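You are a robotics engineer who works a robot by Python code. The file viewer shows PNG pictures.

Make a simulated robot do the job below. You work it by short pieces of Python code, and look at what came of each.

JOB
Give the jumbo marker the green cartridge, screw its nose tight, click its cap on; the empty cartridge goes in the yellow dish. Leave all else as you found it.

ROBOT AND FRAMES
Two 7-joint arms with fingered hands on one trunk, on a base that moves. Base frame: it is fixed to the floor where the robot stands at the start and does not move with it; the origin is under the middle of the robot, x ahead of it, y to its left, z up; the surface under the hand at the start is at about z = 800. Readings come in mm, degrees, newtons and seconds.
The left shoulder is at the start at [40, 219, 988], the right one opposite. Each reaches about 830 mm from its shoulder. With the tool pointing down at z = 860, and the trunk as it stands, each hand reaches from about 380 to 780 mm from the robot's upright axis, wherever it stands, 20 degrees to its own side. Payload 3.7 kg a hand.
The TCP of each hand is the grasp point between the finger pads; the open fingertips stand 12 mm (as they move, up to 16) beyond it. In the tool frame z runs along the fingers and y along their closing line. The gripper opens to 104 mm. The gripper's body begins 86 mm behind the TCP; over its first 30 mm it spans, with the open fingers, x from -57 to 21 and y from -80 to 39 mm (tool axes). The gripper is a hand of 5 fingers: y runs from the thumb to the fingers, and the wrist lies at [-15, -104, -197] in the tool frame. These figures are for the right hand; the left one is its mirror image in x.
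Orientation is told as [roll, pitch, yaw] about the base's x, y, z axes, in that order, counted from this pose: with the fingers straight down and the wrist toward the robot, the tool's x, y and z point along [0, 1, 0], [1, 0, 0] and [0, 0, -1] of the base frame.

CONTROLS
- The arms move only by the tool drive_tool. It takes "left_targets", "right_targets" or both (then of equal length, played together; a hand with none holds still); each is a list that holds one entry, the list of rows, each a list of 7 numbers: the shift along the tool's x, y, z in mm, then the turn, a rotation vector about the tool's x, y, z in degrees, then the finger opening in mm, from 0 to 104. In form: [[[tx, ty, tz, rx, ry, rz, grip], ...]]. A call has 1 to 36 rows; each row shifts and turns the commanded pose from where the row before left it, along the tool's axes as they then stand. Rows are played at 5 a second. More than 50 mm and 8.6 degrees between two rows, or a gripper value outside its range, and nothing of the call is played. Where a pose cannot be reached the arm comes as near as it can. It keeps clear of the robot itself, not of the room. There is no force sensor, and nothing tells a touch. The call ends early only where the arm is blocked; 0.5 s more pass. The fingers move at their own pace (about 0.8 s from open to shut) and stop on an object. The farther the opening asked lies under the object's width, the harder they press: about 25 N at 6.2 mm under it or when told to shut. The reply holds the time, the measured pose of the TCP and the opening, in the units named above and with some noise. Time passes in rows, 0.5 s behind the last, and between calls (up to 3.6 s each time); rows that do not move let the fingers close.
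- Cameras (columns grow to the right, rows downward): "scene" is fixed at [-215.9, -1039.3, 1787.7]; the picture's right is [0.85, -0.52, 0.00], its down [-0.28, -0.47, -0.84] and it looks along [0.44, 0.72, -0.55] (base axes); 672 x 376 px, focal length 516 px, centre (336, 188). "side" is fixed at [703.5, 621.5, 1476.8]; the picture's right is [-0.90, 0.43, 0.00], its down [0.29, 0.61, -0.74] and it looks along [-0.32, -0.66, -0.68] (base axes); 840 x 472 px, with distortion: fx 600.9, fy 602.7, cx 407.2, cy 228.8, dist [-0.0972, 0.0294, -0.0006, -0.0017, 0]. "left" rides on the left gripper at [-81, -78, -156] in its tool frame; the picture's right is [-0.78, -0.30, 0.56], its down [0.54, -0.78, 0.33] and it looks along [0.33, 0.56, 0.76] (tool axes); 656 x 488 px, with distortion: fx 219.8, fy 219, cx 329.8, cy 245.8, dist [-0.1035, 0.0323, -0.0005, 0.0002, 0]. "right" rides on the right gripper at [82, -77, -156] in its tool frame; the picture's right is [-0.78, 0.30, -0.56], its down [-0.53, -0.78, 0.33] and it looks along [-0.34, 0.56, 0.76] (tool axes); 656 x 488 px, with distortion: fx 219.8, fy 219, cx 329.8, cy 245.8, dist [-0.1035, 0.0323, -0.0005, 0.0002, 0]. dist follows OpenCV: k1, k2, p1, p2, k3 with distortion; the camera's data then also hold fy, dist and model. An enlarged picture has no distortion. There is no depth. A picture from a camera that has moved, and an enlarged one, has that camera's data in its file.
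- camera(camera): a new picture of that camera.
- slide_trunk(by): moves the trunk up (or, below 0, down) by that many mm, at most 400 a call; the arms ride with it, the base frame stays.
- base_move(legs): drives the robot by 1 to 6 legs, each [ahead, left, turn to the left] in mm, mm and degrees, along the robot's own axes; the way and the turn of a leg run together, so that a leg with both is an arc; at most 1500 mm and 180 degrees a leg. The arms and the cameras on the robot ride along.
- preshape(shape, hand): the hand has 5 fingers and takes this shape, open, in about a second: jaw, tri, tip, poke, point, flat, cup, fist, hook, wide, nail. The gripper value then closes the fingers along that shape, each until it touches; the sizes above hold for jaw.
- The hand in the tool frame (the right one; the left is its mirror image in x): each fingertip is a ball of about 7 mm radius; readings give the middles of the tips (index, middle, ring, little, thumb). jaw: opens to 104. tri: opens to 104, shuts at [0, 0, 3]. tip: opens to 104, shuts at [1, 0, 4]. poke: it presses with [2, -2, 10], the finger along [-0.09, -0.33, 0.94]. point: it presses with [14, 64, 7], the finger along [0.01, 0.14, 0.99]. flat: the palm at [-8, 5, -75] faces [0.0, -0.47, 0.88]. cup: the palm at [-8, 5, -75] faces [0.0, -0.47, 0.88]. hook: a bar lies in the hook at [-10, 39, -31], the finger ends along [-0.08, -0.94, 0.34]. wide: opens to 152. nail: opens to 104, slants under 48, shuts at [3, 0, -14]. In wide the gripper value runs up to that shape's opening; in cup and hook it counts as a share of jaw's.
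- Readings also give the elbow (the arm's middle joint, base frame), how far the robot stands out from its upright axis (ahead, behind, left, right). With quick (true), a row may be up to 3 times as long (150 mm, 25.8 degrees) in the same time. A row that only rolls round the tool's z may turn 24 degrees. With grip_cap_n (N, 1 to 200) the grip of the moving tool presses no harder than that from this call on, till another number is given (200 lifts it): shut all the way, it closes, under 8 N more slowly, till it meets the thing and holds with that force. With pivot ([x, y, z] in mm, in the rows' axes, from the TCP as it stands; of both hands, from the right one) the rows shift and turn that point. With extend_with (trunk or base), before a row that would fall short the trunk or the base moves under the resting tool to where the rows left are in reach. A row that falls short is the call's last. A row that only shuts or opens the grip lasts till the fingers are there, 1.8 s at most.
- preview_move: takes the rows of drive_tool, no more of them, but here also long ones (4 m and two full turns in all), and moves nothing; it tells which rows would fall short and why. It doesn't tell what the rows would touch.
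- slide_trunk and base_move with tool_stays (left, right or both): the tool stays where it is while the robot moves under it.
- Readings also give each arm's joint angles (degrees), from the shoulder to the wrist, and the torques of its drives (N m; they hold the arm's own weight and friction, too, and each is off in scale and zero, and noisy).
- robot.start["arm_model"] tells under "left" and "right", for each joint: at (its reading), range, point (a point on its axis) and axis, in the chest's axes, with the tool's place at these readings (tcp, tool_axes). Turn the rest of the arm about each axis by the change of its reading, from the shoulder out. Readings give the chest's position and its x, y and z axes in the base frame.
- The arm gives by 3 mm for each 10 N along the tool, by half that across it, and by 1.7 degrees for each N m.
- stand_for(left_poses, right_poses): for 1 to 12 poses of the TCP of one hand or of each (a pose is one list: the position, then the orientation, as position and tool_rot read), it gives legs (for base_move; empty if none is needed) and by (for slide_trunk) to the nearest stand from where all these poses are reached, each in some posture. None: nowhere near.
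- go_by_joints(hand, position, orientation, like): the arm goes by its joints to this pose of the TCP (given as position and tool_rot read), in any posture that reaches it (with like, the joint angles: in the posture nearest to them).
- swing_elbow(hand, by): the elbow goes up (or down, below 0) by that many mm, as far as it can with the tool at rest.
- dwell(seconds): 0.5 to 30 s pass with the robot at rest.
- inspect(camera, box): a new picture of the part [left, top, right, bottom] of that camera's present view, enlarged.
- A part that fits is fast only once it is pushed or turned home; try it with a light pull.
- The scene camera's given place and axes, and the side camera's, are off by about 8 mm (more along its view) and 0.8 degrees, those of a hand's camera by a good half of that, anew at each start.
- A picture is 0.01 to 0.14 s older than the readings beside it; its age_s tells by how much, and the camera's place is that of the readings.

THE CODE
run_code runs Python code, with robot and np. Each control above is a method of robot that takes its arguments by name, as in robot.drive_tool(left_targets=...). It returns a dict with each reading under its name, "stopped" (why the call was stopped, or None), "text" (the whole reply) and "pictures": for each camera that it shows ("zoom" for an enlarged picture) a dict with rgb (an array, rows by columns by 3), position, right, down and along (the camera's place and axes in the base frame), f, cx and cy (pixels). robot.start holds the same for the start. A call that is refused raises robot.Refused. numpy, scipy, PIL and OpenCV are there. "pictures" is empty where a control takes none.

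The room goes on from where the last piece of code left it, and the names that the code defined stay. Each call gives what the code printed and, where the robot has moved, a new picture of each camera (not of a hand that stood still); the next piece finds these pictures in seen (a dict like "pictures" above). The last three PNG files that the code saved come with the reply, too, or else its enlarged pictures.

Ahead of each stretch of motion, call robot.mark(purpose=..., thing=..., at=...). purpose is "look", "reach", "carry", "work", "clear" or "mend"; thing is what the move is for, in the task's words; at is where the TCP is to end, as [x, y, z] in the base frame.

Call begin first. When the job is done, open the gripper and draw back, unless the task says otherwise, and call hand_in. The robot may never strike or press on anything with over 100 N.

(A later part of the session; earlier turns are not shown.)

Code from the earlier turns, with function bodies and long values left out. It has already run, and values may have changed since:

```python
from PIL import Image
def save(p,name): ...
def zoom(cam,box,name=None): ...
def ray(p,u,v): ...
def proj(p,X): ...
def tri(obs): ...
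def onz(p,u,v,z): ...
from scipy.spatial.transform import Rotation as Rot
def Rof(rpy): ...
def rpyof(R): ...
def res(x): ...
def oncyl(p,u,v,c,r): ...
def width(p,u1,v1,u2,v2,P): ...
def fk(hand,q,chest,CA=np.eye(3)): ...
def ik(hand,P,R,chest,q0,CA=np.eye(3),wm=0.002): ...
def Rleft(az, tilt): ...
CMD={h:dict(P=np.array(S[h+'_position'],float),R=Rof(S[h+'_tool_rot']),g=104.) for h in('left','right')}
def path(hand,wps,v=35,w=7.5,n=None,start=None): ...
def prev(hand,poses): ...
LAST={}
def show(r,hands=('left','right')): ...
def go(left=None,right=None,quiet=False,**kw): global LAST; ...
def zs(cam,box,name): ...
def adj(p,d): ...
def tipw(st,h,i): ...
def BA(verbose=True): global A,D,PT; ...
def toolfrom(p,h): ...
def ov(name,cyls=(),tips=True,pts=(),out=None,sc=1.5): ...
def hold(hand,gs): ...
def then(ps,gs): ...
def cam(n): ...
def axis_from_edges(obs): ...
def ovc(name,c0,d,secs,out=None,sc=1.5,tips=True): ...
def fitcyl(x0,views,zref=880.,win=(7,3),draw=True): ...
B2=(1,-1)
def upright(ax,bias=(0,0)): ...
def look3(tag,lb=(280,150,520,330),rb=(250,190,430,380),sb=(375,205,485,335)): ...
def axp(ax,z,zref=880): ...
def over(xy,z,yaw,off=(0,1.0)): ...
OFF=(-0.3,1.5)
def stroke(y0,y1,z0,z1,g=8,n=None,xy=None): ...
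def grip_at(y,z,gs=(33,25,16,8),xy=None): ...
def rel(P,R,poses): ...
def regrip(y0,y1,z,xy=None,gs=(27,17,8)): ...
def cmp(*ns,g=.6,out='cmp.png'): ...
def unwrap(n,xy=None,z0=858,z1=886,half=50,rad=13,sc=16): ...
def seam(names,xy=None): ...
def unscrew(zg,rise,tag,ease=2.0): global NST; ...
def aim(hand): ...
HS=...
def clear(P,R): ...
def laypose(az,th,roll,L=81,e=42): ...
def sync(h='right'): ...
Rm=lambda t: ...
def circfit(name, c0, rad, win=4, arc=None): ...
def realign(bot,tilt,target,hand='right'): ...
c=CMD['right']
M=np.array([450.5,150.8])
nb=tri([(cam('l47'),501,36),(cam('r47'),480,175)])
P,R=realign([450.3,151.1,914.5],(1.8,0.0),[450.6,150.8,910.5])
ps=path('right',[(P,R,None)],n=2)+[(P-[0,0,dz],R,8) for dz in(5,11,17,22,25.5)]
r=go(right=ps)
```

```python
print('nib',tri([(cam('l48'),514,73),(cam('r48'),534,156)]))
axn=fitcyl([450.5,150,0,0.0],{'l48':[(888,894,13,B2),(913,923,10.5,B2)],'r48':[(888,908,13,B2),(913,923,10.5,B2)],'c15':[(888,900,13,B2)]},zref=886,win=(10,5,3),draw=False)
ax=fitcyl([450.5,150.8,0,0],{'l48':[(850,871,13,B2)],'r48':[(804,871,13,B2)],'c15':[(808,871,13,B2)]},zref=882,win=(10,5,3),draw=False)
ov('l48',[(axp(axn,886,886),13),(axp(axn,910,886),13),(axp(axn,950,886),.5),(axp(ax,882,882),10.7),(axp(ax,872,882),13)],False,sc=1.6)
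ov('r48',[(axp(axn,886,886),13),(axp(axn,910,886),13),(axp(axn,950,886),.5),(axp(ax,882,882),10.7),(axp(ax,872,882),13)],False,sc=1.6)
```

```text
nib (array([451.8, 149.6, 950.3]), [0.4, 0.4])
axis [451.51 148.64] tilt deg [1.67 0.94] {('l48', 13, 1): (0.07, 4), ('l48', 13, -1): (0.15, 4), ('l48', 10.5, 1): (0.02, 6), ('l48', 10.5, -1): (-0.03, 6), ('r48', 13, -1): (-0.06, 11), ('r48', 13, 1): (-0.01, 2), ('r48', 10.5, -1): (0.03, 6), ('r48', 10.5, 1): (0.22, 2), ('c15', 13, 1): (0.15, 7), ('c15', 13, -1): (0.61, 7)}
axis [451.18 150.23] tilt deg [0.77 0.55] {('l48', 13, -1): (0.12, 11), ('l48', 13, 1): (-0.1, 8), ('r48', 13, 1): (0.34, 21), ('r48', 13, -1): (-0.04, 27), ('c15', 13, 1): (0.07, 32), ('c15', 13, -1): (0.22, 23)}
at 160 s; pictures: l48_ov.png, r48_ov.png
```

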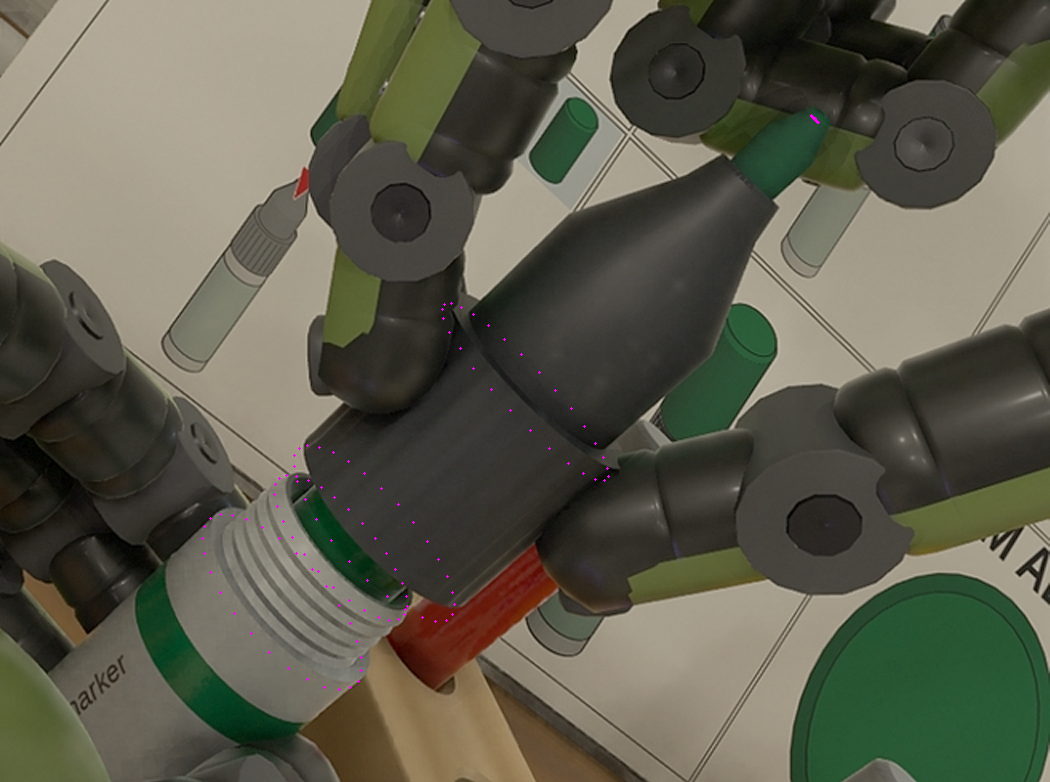

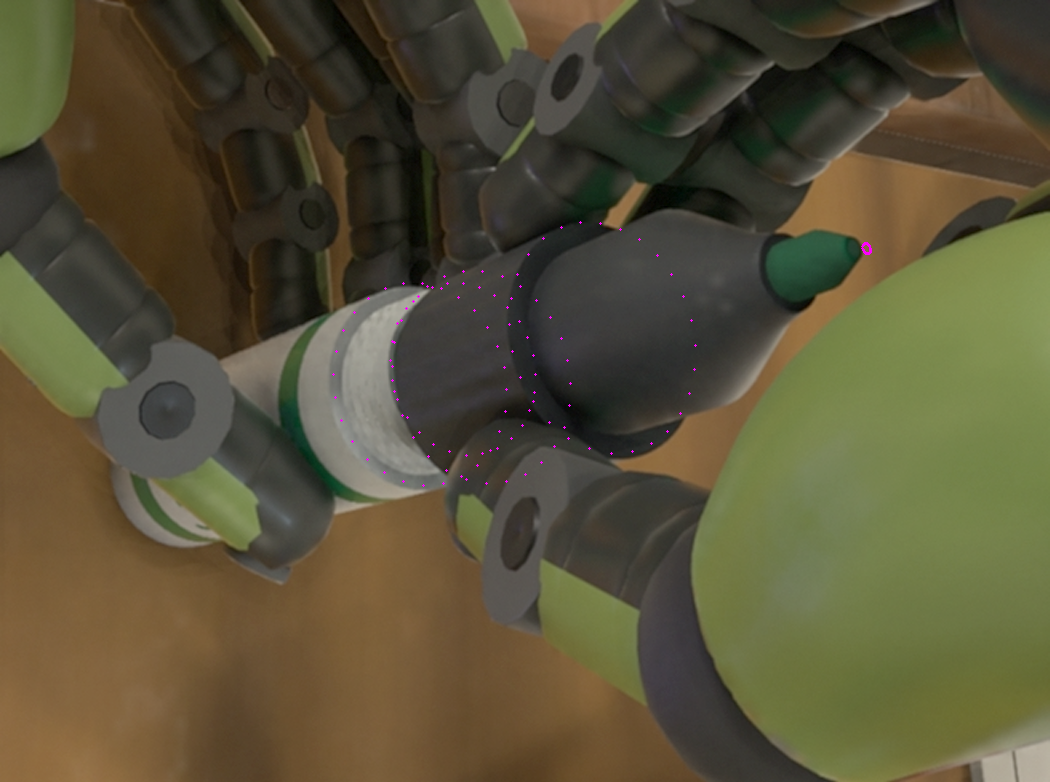

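```python
c=CMD['right'];P=c['P']+[-.2,1.4,0];R=c['R']
robot.mark(purpose='carry',thing='nose of the jumbo marker',at=[float(x) for x in P-[0,0,9.5]])
r=go(right=[(P-[0,0,dz],R,8) for dz in(1,3,5.5,7.7,9.5)]);show(r,('left',))
zs('left',[320,200,440,300],'l49');M=np.array([451.,150.3]);seam(['l27','l29','l49'])
```

```text
t 161.2 stopped None
right [449.0, 149.5, 898.1] [-1.5, -0.7, 66.1] w 19.7 | cmd [449.1 150.  896. ] [-1.6 -0.7 66. ] 8
   tips [[8.5, 18.5, 4.6], [-9.8, 17.8, 4.1], [-24.7, -4.4, -66.0], [-36.5, -5.0, -69.8], [-1.0, -14.2, 2.1]]
   q [101.2, 6.8, -84.5, 86.8, -91.0, 61.4, -163.1] tq [12.18, 2.83, 6.23, -1.49, -0.25, -0.46, 0.06]
chest [0.4, 1.0, 989.3]
t 161.2 stopped None
left [450.8, 147.0, 856.1] [-82.4, -5.8, 30.1] w 19.5 | cmd [450.7 146.4 855.6] [-82.4  -5.7  29.9] 10.0
   tips [[-5.3, 17.3, 3.3], [11.2, 18.2, 3.7], [27.0, 16.9, 0.3], [41.7, 16.8, -12.4], [0.1, -14.3, 1.9]]
   q [-5.8, 13.1, 4.8, 137.0, 37.8, -45.2, 65.9] tq [2.83, 3.27, 0.42, 7.58, 0.15, 0.53, -0.05]
chest [0.4, 1.0, 989.3]
l27 ring top 868.19 white top above ring 8.12
l29 ring top 868.0 white top above ring 8.12
l49 ring top 865.62 white top above ring 8.0
at 161 s; pictures: scene, right, side, l49.png, seam.png
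```

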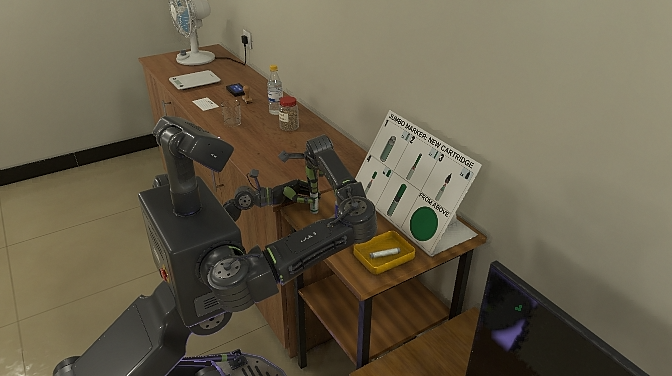

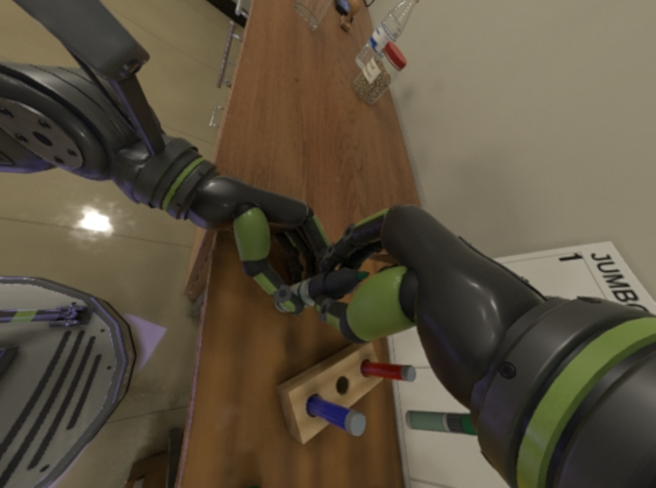

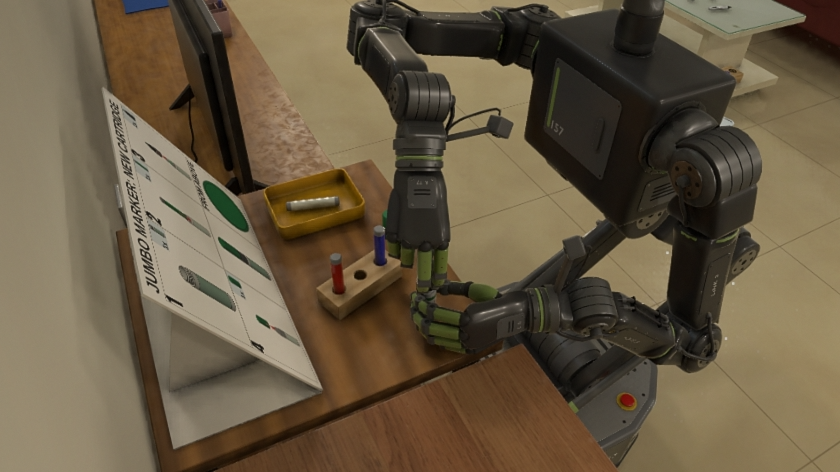

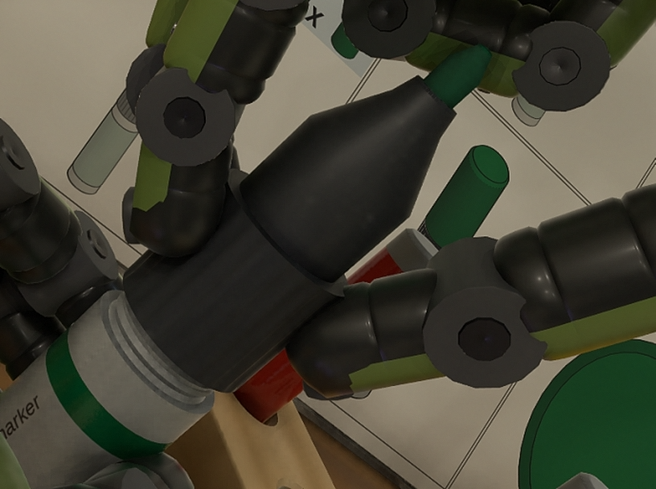

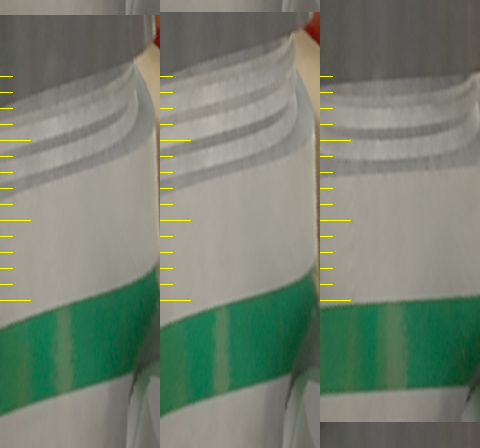

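```python
c=CMD['right'];A0=np.r_[450.6,151.7,0];A1=np.r_[450.9,151.2,0]
n=13;sp=np.ones(n);sp[0]=sp[-1]=.5;u=np.cumsum(sp)/sp.sum();ps=[]
for t in u:
    Q=Rot.from_euler('z',-99*t,degrees=True).as_matrix();ps.append((A0+(A1-A0)*t+Q@(c['P']-A0)-[0,0,1.0*t],Q@c['R'],8))
print(prev('right',ps)[:60])
robot.mark(purpose='work',thing='nose of the jumbo marker',at=[450,151,895])
r=go(right=ps);show(r,('left',))
zs('side',[400,255,455,315],'s50');zs('scene',[290,160,345,220],'c16');zs('right',[260,240,390,340],'r50');zs('left',[320,200,440,300],'l50')
```

```text
every row is in reach
right fingertips at the last pose, as 
t 164.3 stopped None
right [449.6, 152.0, 897.1] [-1.8, -0.8, -33.1] w 20.2 | cmd [449.4 153.  895. ] [ -1.6  -0.7 -33. ] 8
   tips [[7.5, 16.9, 2.3], [-8.9, 17.1, 2.7], [-24.7, -4.4, -66.0], [-36.5, -5.0, -69.8], [1.2, -15.3, 2.0]]
   q [112.7, -20.9, -95.0, 64.8, -98.9, 105.6, -67.2] tq [9.43, 5.25, 3.01, -2.75, -0.48, 0.4, 0.12]
chest [-0.8, 0.8, 986.4]
t 164.3 stopped None
left [450.6, 146.4, 856.2] [-82.4, -5.8, 30.1] w 19.5 | cmd [450.7 146.4 855.6] [-82.4  -5.7  29.9] 10.0
   tips [[-5.3, 17.3, 3.3], [10.3, 17.9, 3.9], [27.7, 17.8, 0.1], [41.7, 16.8, -12.4], [0.1, -14.3, 1.9]]
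   q [-5.4, 12.9, 4.6, 137.2, 37.4, -45.7, 66.1] tq [3.3, 2.76, 0.8, 7.77, 0.04, 0.66, -0.1]
chest [-0.8, 0.8, 986.4]
at 164 s; pictures: scene, right, side, c16.png, r50.png, l50.png
```

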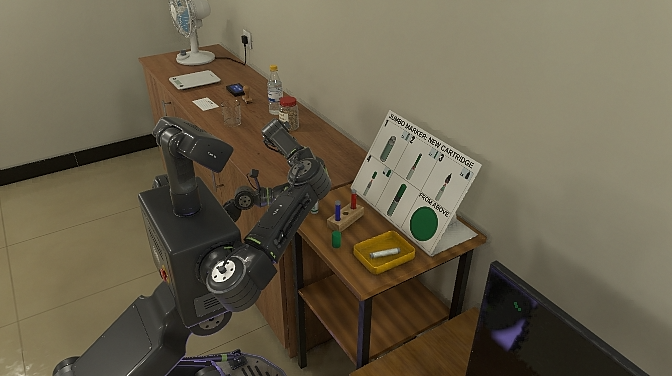

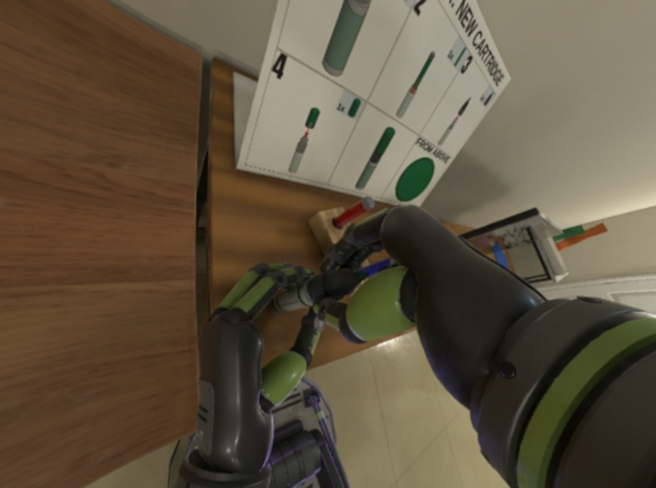

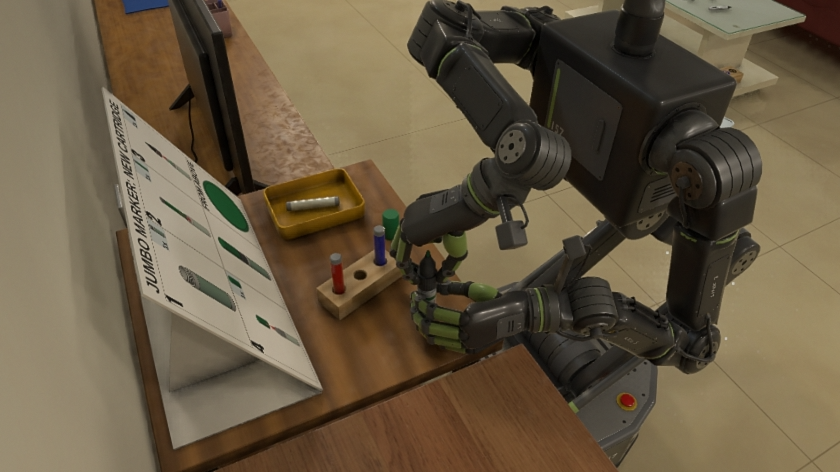

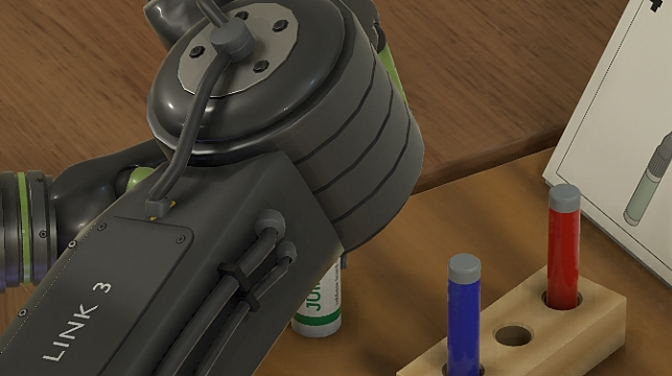

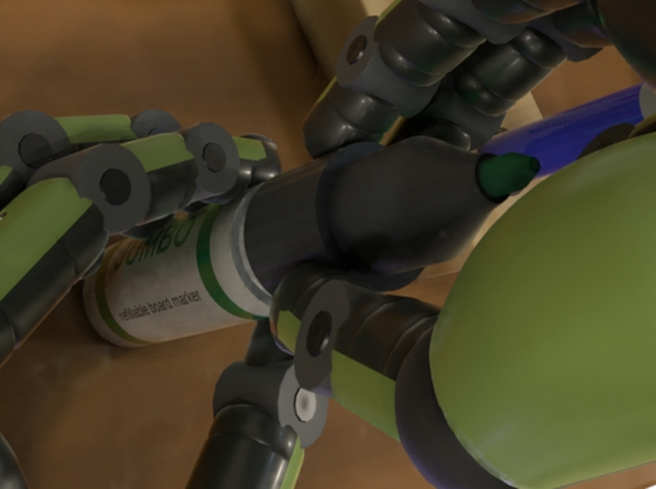

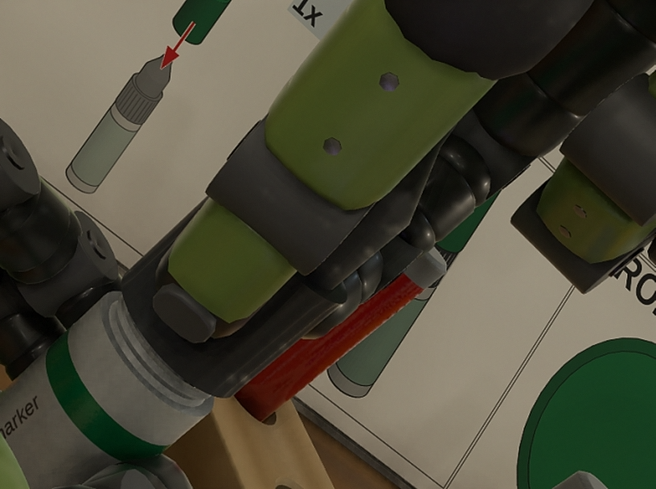

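```python
seam(['l49','l50']);cmp('l49','l50');sync()
```

```text
l49 ring top 865.62 white top above ring 8.0
l50 ring top 865.44 white top above ring 8.0
aim [449.87 152.64 894.68] tracked [449.41 152.98 894.97] read [449.6, 152.0, 897.1]
at 164 s; pictures: scene, side, seam.png, cmp.png
```

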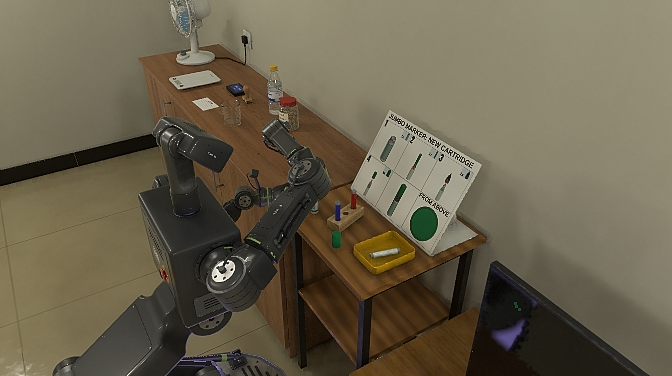

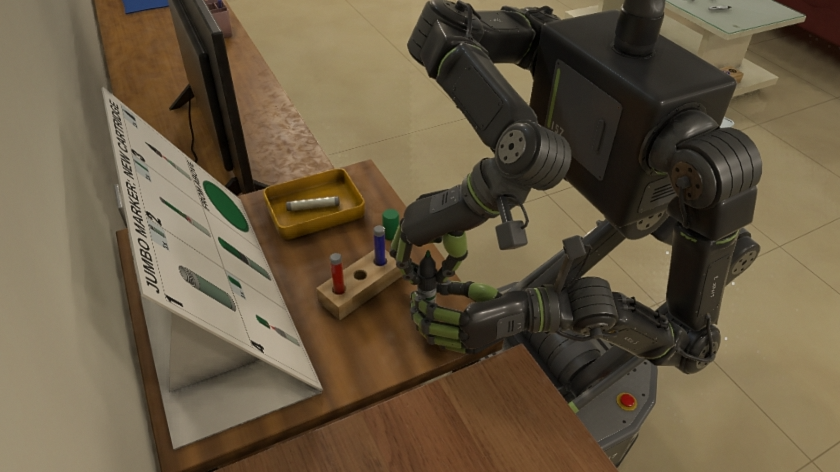

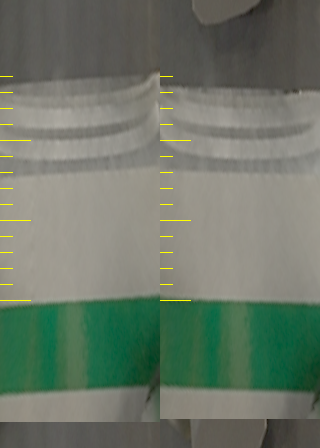

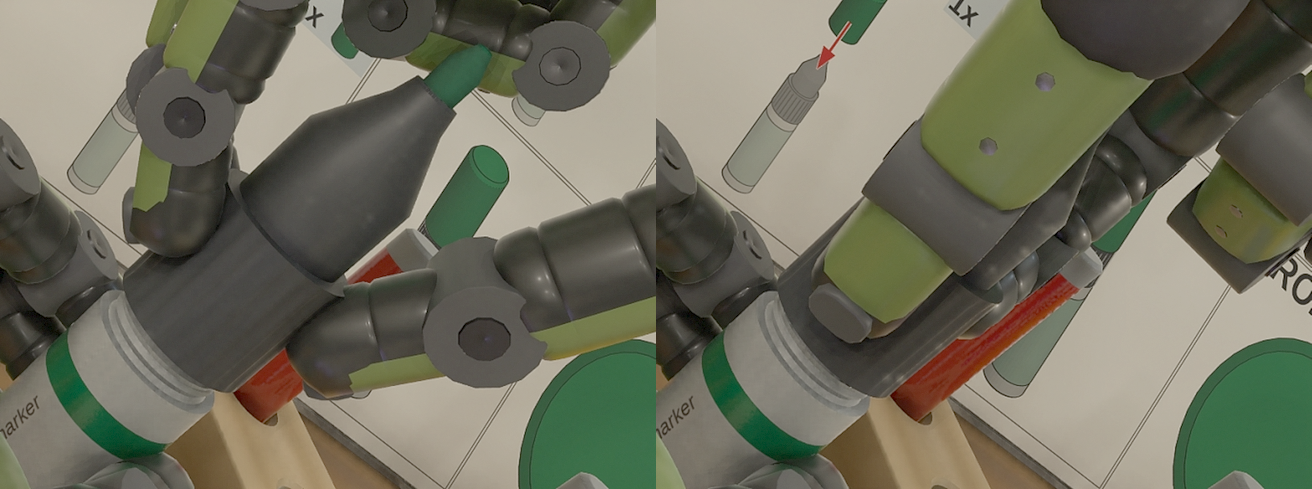

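```python
M=np.array([450.9,150.5]);GAP=5.2;NS=1
def screw(tag,y1=-33,press=.7):
    global GAP,NS
    z=890+GAP;a=M+[0,-.9];b=M+[0,.5]
    ps=regrip(rpyof(CMD['right']['R'])[2],66,z,a)
    n=int(np.ceil(abs(66-y1)/8.3))+1;sp=np.ones(n);sp[0]=sp[-1]=.5;u=np.cumsum(sp)/sp.sum()
    ps+=[over(a+(b-a)*t,z-(.55+press)*t,66+(y1-66)*t,OFF)+(8,) for t in u]
    r=go(right=ps,quiet=True);GAP=max(0,GAP-.55);NS+=1
    print(NS,'R',r['right_position'],r['right_tool_rot'],CMD['right']['P'].round(1),r['right_joint torques'],'L',r['left_position'],r['left_width'],r['left_joint torques'])
    zs('left',[320,200,440,300],'l'+tag);return r
robot.mark(purpose='work',thing='nose of the jumbo marker',at=[450,151,892])
for t in('51','52','53'):
    r=screw(t)
    if r['stopped']: break
seam(['l50','l51','l52','l53'])
```

```text
2 R [448.4, 150.6, 895.6] [-0.1, -0.2, -33.3] [449.8 152.1 894. ] [10.81, 6.77, 3.92, -2.98, -0.67, 0.47, 0.23] L [450.5, 146.8, 856.1] 19.9 [2.67, 2.81, 0.6, 7.3, -0.03, 0.41, -0.09]
3 R [449.3, 150.8, 892.9] [-0.1, -0.1, -33.4] [449.8 152.1 893.4] [10.71, 5.09, 5.04, -2.69, -0.4, 0.18, 0.13] L [451.7, 146.4, 854.4] 8.4 [4.09, 2.47, 0.72, 8.97, 0.23, 0.9, -0.02]
4 R [449.4, 151.2, 892.4] [0.0, -0.1, -33.1] [449.8 152.1 892.8] [10.95, 5.17, 5.18, -2.97, -0.42, 0.21, 0.1] L [451.7, 146.5, 854.4] 8.4 [4.31, 2.46, 0.8, 8.63, 0.3, 0.87, -0.05]
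l50 ring top 865.5 white top above ring 8.0
l51 ring top 865.38 white top above ring 8.06
l52 ring top 867.44 white top above ring 2.25
l53 ring top 867.38 white top above ring 2.62
at 186 s; pictures: scene, right, left, side, l52.png, l53.png, seam.png
```

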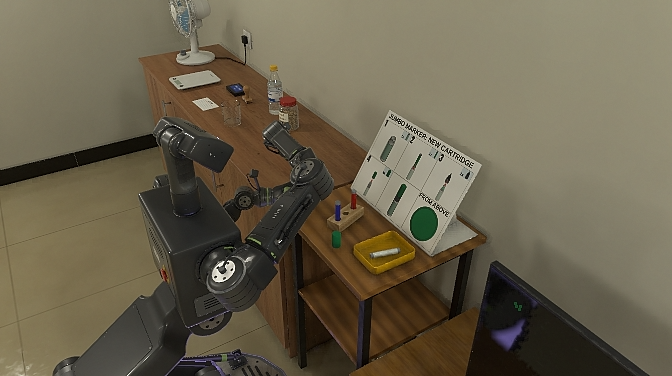

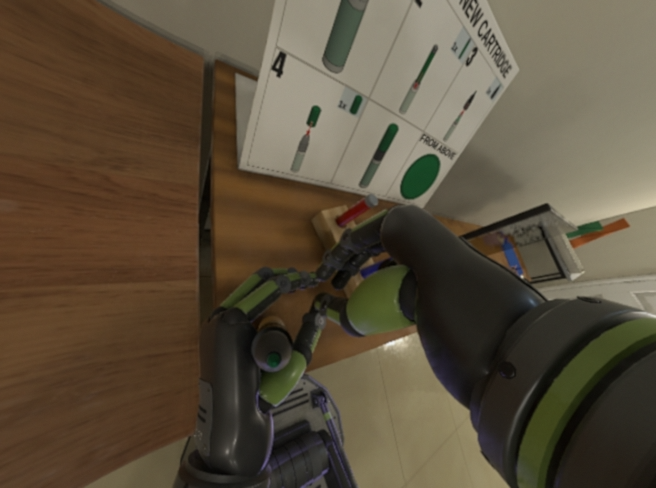

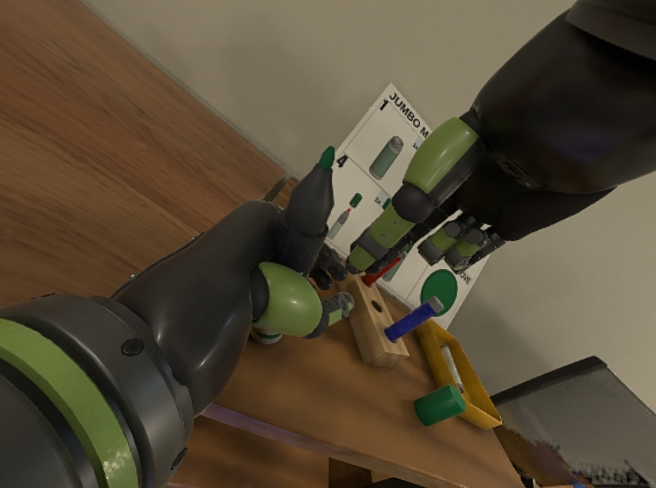

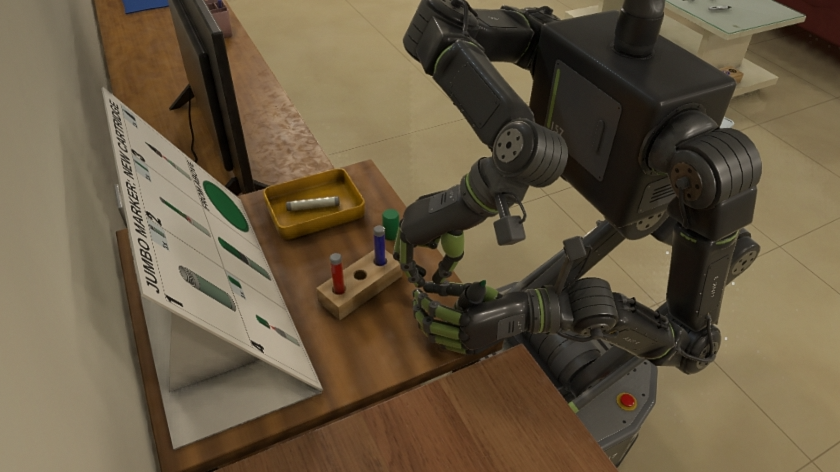

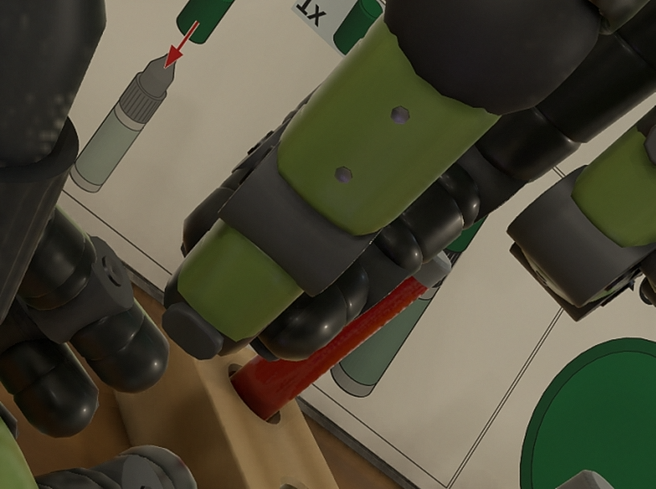

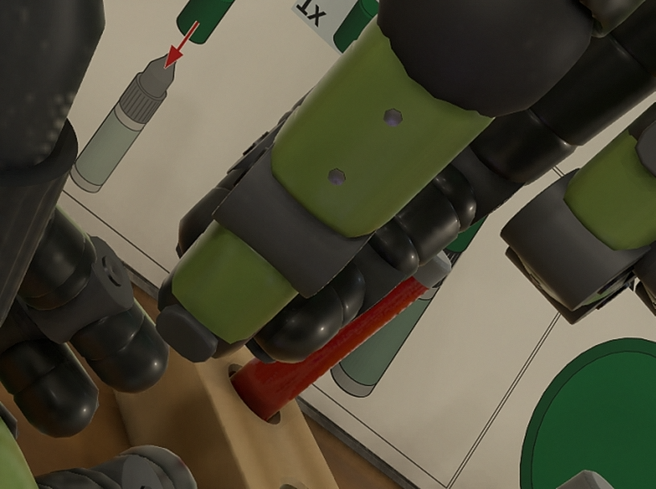

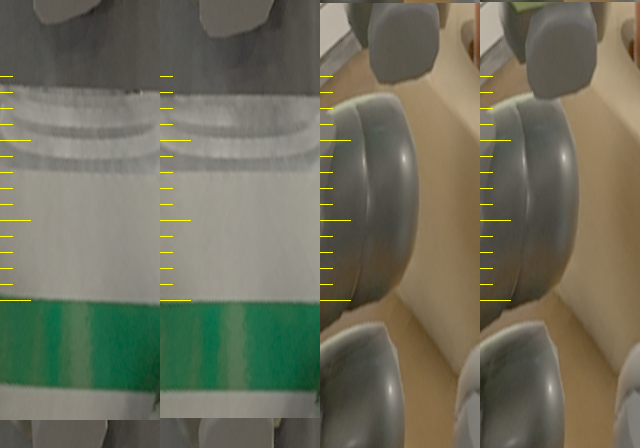

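```python
show(LAST)
zs('left',[220,130,400,360],'l54');zs('right',[190,250,350,420],'r54');zs('side',[400,250,540,365],'s54')
```

```text
t 185.9 stopped None
left [451.7, 146.5, 854.4] [-82.4, -5.8, 30.1] w 8.4 | cmd [450.7 146.4 855.6] [-82.4  -5.7  29.9] 10.0
   tips [[-6.2, 11.7, 4.5], [11.6, 11.6, 3.3], [26.8, 12.0, 0.1], [42.7, 15.5, -11.9], [-0.1, -13.0, 3.3]]
   q [-5.6, 13.0, 4.8, 137.3, 37.6, -45.6, 66.1] tq [4.31, 2.46, 0.8, 8.63, 0.3, 0.87, -0.05]
right [449.4, 151.2, 892.4] [0.0, -0.1, -33.1] w 8.6 | cmd [449.8 152.1 892.8] [  0.   0. -33.] 8
   tips [[9.3, 11.2, 2.8], [-8.4, 11.0, 4.0], [-24.3, -7.1, -55.5], [-36.8, -8.5, -61.9], [0.1, -11.5, 2.9]]
   q [113.2, -19.2, -95.6, 67.8, -97.8, 103.4, -64.8] tq [10.95, 5.17, 5.18, -2.97, -0.42, 0.21, 0.1]
chest [0.4, 2.2, 986.3]
at 186 s; pictures: l54.png, r54.png, s54.png
```

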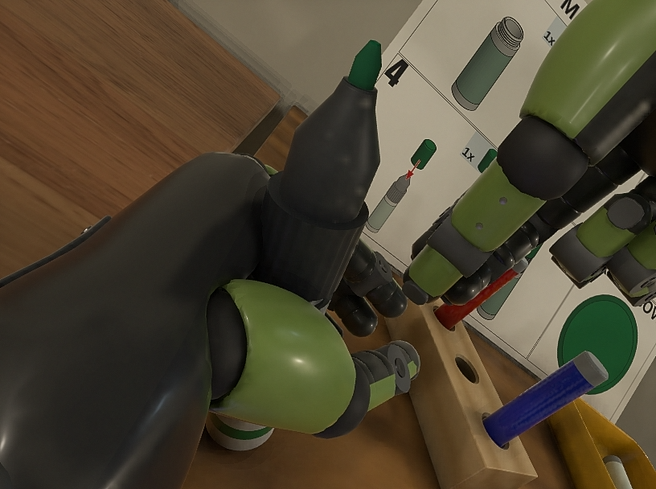

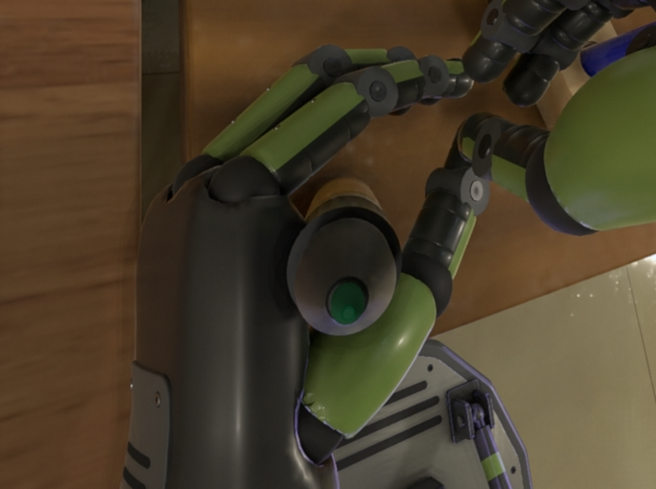

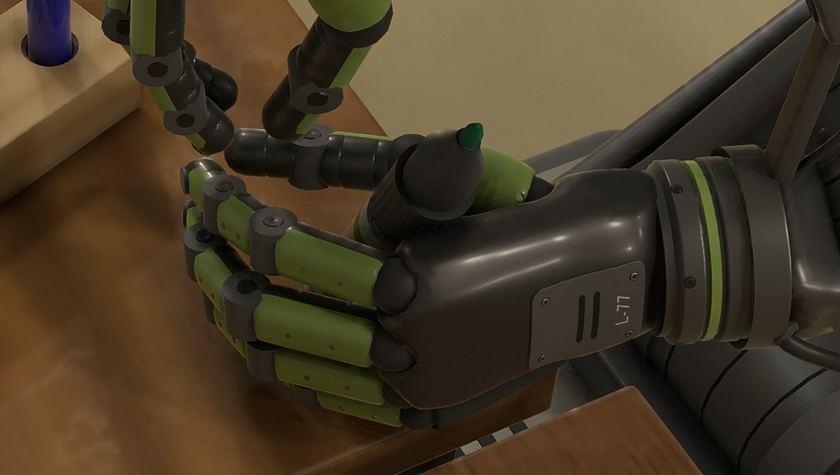

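```python
zs('scene',[265,160,345,230],'c17');cmp('l50','l51')
```

```text
at 186 s; pictures: c17.png, cmp.png
```

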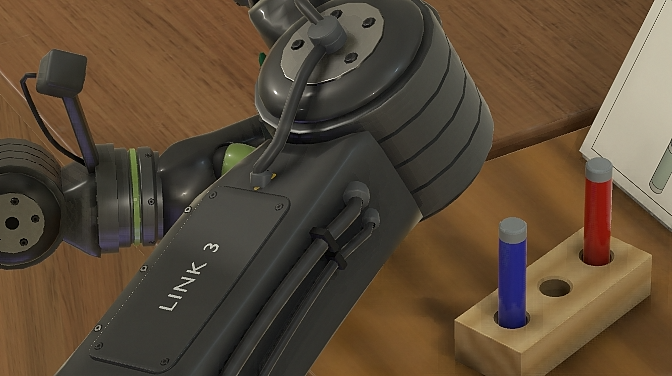

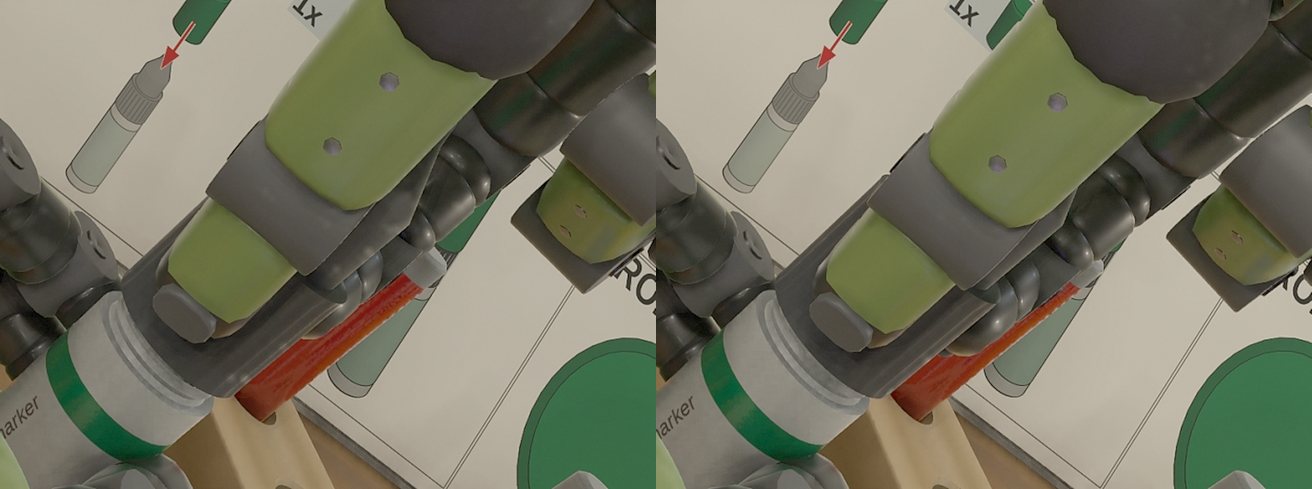

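```python
nb=tri([(cam('l54'),376,42),(cam('r54'),347,307),(cam('s54'),476,126)]);print('nib',nb)
ft=tri([(cam('l54'),240,425),(cam('r54'),343,215)]);print('foot',ft,np.linalg.norm(nb[0]-ft[0]))
print('foot on table',onz(cam('l54'),240,425,805))
def footfit(nib,views):
    pass
f0=onz(cam('l54'),240,425,805);d=(nb[0]-f0);d/=np.linalg.norm(d);print(d,np.degrees(np.arccos(d[2])),np.linalg.norm(nb[0]-f0))
for k in('l54','r54','s54'): ovc(k,nb[0],-d,[(0,1),(25,10.5),(40,13),(64,13),(68.6,13),(140.6,13)])
```

```text
nib (array([411.5, 221.6, 935.6]), [0.8, 1.3, 1.2])
foot (array([423.3, 173.3, 803.4]), [1.4, 1.4]) 141.24082271071637
foot on table [422.3 172.4 805. ]
[-0.07715538  0.3514856   0.93300853] 21.09124527388088 139.97728387134825
at 186 s; pictures: l54_ov.png, r54_ov.png, s54_ov.png
```

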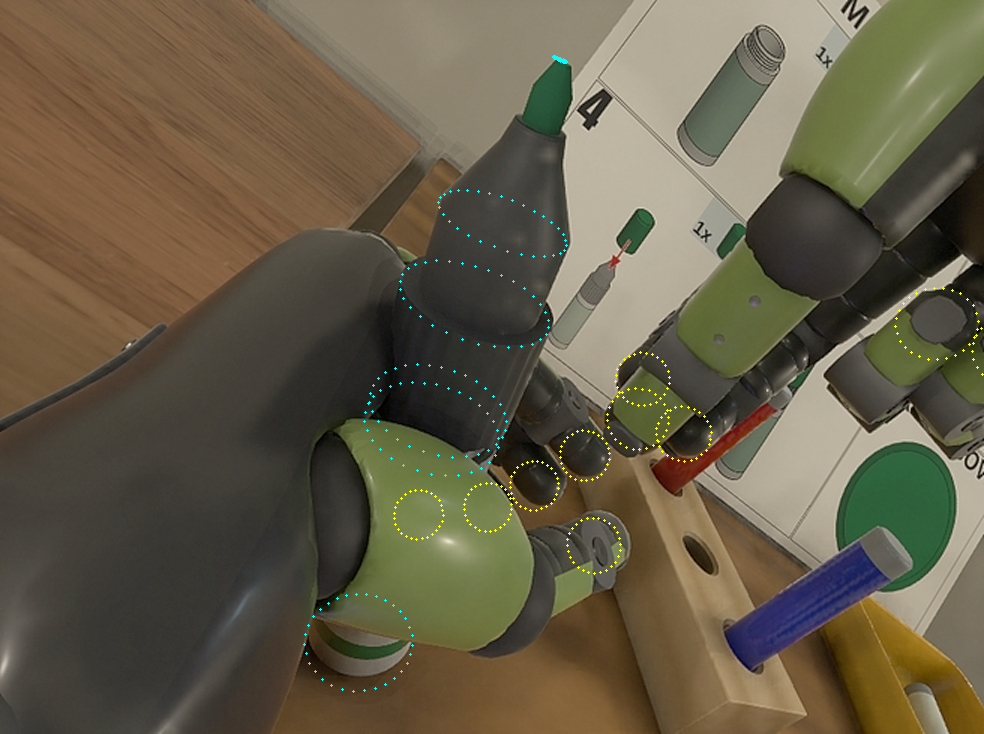

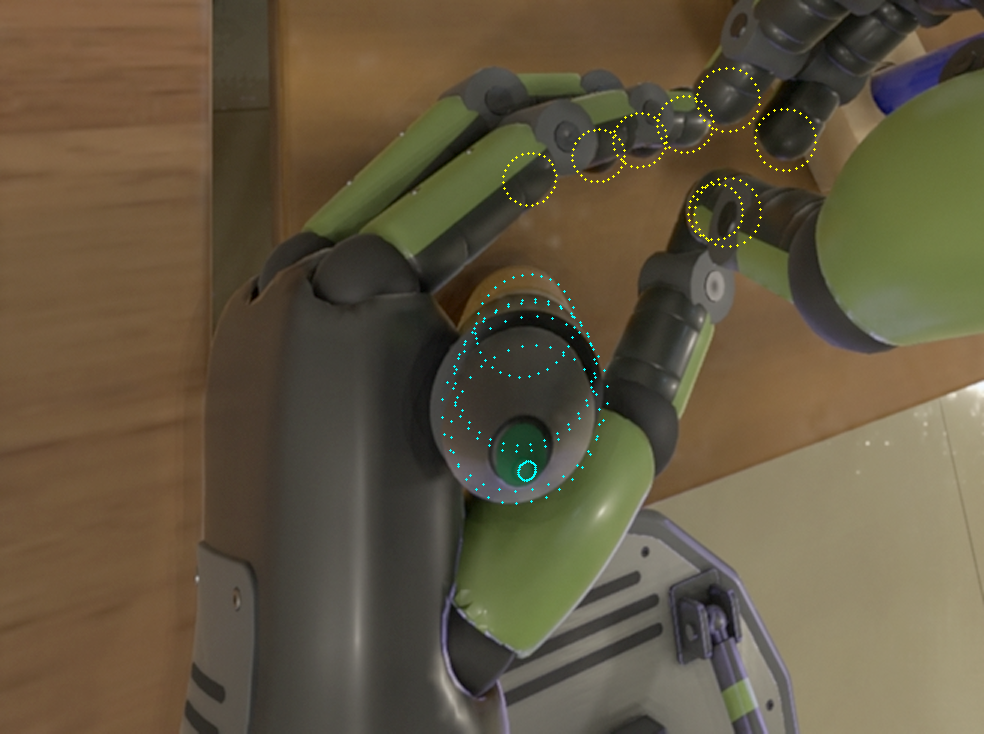

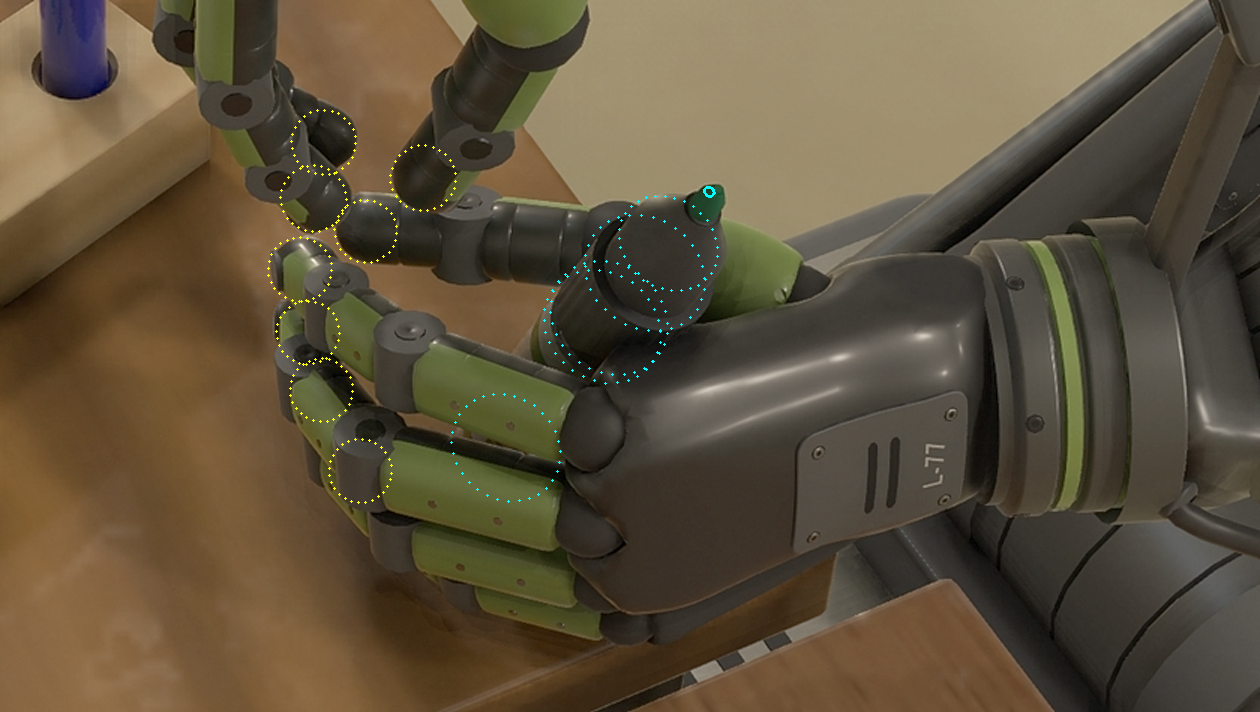

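```python
NIB=np.array([411.5,221.6,935.6]);FT=np.array([422.5,172.6,804.5]);dm=(NIB-FT)/np.linalg.norm(NIB-FT)
rvm=np.cross([0,0,1.],dm);rvm=rvm/np.linalg.norm(rvm)*np.arccos(dm[2])
RLn=Rof(LAST['left_tool_rot']);PLn=np.array([451.,146.5,855.3])
HL=HS.copy();HL[:,0]*=-1;HL=np.delete(HL,[8,9,11,12,19],0)
HL=np.vstack([HL,[(-8,5,-95,16),(-8,15,-85,15),(-8,-10,-110,16),(-8,-25,-125,16)]])
LW=PLn+HL[:,:3]@RLn.T
def gpose(yaw,frac,s=32):
    R=Rot.from_rotvec(rvm*frac).as_matrix()@Rof([0,0,yaw]);return NIB-dm*s-R@np.array([-.3,1.6,3.2]),R
def hh(P,R,open_=10):
    H=HS.copy();H[[0,1,4,5],1]+=open_;H[[15,16],1]-=open_-4;C=P+H[:,:3]@R.T
    d=np.linalg.norm(C[:,None]-LW[None],axis=2)-H[:,3][:,None]-HL[:,3][None];i=np.unravel_index(d.argmin(),d.shape);return round(d.min(),1),i
chN=np.array(LAST['chest position'])
for yaw in(12,25,40):
    for frac in(1,.7,.5):
        P,R=gpose(yaw,frac);q,e=ik('right',P,R,chN,np.array([113,-8,-90,80,-100,85,-100.]))
        t=prev('right',[(CMD['right']['P']+[0,0,50],Rof([0,0,-20]),36),(P-R[:,2]*50,R,36),(P,R,36)])
        print(yaw,frac,hh(P,R),q.round(0),round(e,1),t[:130].split('\n')[0])
```

```text
12 1 (np.float64(2.6), (np.int64(0), np.int64(3))) [ 114.  -21.  -90.   74. -107.   94. -106.] 23.1 right hand would fall short: row 2, 3 (row 2: the arm would meet the robot's body; short by 58.0 mm and 25.0 degrees; no clear pos
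12 0.7 (np.float64(3.5), (np.int64(0), np.int64(3))) [ 114.  -21.  -90.   73. -105.   93. -104.] 10.2 right hand would fall short: row 2, 3 (row 2: the arm would meet the robot's body; short by 40.0 mm and 17.0 degrees; no clear pos
12 0.5 (np.float64(4.1), (np.int64(0), np.int64(3))) [ 114.  -21.  -90.   73. -104.   91. -102.] 1.6 right hand would fall short: row 2 (row 2: the arm would meet the robot's body; short by 18.0 mm and 8.0 degrees; another posture 
25 1 (np.float64(1.0), (np.int64(0), np.int64(3))) [ 114.  -21.  -90.   72. -104.   90. -119.] 10.7 right hand would fall short: row 2, 3 (row 2: the arm would meet the robot's body; short by 44.0 mm and 24.0 degrees; no clear pos
25 0.7 (np.float64(2.4), (np.int64(0), np.int64(3))) [ 118.  -20.  -94.   72.  -97.   84. -116.] 0.0 right hand would fall short: row 2 (row 2: the arm would meet the robot's body; short by 17.0 mm and 9.0 degrees; another posture 
25 0.5 (np.float64(3.4), (np.int64(0), np.int64(3))) [ 117.  -17.  -94.   76.  -98.   81. -113.] 0.0 every row is in reach
40 1 (np.float64(1.4), (np.int64(0), np.int64(3))) [ 117.  -21.  -93.   69.  -94.   82. -135.] 0.0 right hand would fall short: row 2 (row 2: the arm would meet the robot's body; short by 26.0 mm and 19.0 degrees; another posture
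40 0.7 (np.float64(3.2), (np.int64(0), np.int64(3))) [ 116.  -16.  -92.   74.  -95.   78. -131.] 0.0 every row is in reach
40 0.5 (np.float64(4.5), (np.int64(0), np.int64(3))) [ 115.  -13.  -92.   77.  -95.   75. -128.] 0.0 every row is in reach
at 186 s; pictures: scene, side
```

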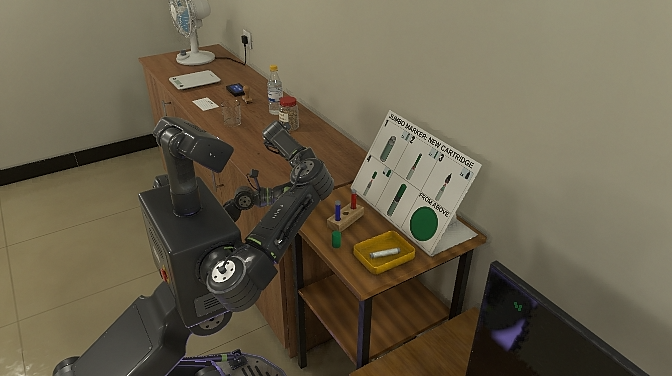

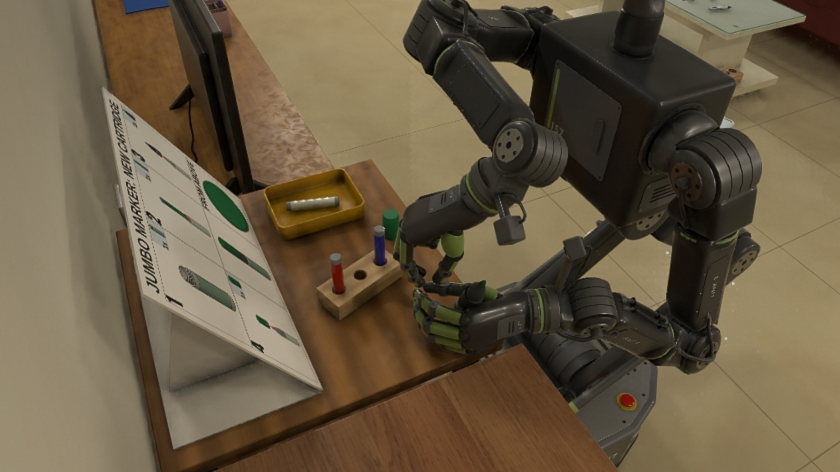

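```python
print('knuckle',tri([(cam('s54'),397,284),(cam('r54'),245,187)]),LW[3].round(1))
Pg,Rg=gpose(25,.55,31);print(Pg,rpyof(Rg),hh(Pg,Rg))
c=CMD['right']
ps=path('right',[(c['P']+[-1,2,14],Rof([0,0,-22]),34),(Pg-Rg[:,0]*45+[0,0,-2],Rot.from_rotvec(rvm*.3).as_matrix()@Rof([0,0,15]),40),(Pg-Rg[:,0]*20+[0,0,2],Rg,40),(Pg,Rg,38)],v=22)
print(len(ps),prev('right',ps))
for p,R_,g in ps:
    H=HS.copy();H[[0,1,4,5],1]+=(g-18)/2;H[[15,16],1]-=(g-26)/2;C=p+H[:,:3]@R_.T
    ss=np.linspace(5,80,40);Mk=NIB-np.outer(ss,dm);rr=np.interp(ss,[0,9,25,40,40.1,80],[1,4,10.5,10.5,13,13])
    print(p.round(0),round(g),hh(p,R_,(g-18)/2)[0],round((np.linalg.norm(C[:,None]-Mk[None],axis=2)-H[:,3][:,None]-rr[None]).min(),1))
```

```text
knuckle (array([437.2, 228.1, 883.5]), [0.6, 0.6]) [434.1 226.2 882.5]
[412.21178491 211.00075045 909.79650858] [-11.2682292    2.44928402  24.75833672] (np.float64(4.1), (np.int64(0), np.int64(3)))
13 every row is in reach
right fingertips at the last pose, as now bent (base frame): [[419.0, 223.0, 904.0], [426.0, 207.0, 907.0], [414.0, 196.0, 969.0], [418.0, 187.0, 978.0], [402.0, 205.0, 907.0]]
[450. 152. 895.] 13 13.0 23.7
[449. 153. 901.] 25 18.1 23.2
[449. 154. 907.] 34 22.5 25.8
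[447. 156. 910.] 36 23.4 26.9
[445. 158. 912.] 38 24.3 27.7
[442. 160. 914.] 39 25.3 28.4
[439. 163. 916.] 39 26.3 28.8
[435. 167. 916.] 40 24.3 28.4
[431. 171. 917.] 40 23.2 26.2
[425. 182. 916.] 40 23.1 14.8
[419. 196. 915.] 40 12.1 7.1
[414. 206. 912.] 39 5.8 5.4
[412. 211. 910.] 38 4.1 5.9
at 186 s; pictures: scene, side
```

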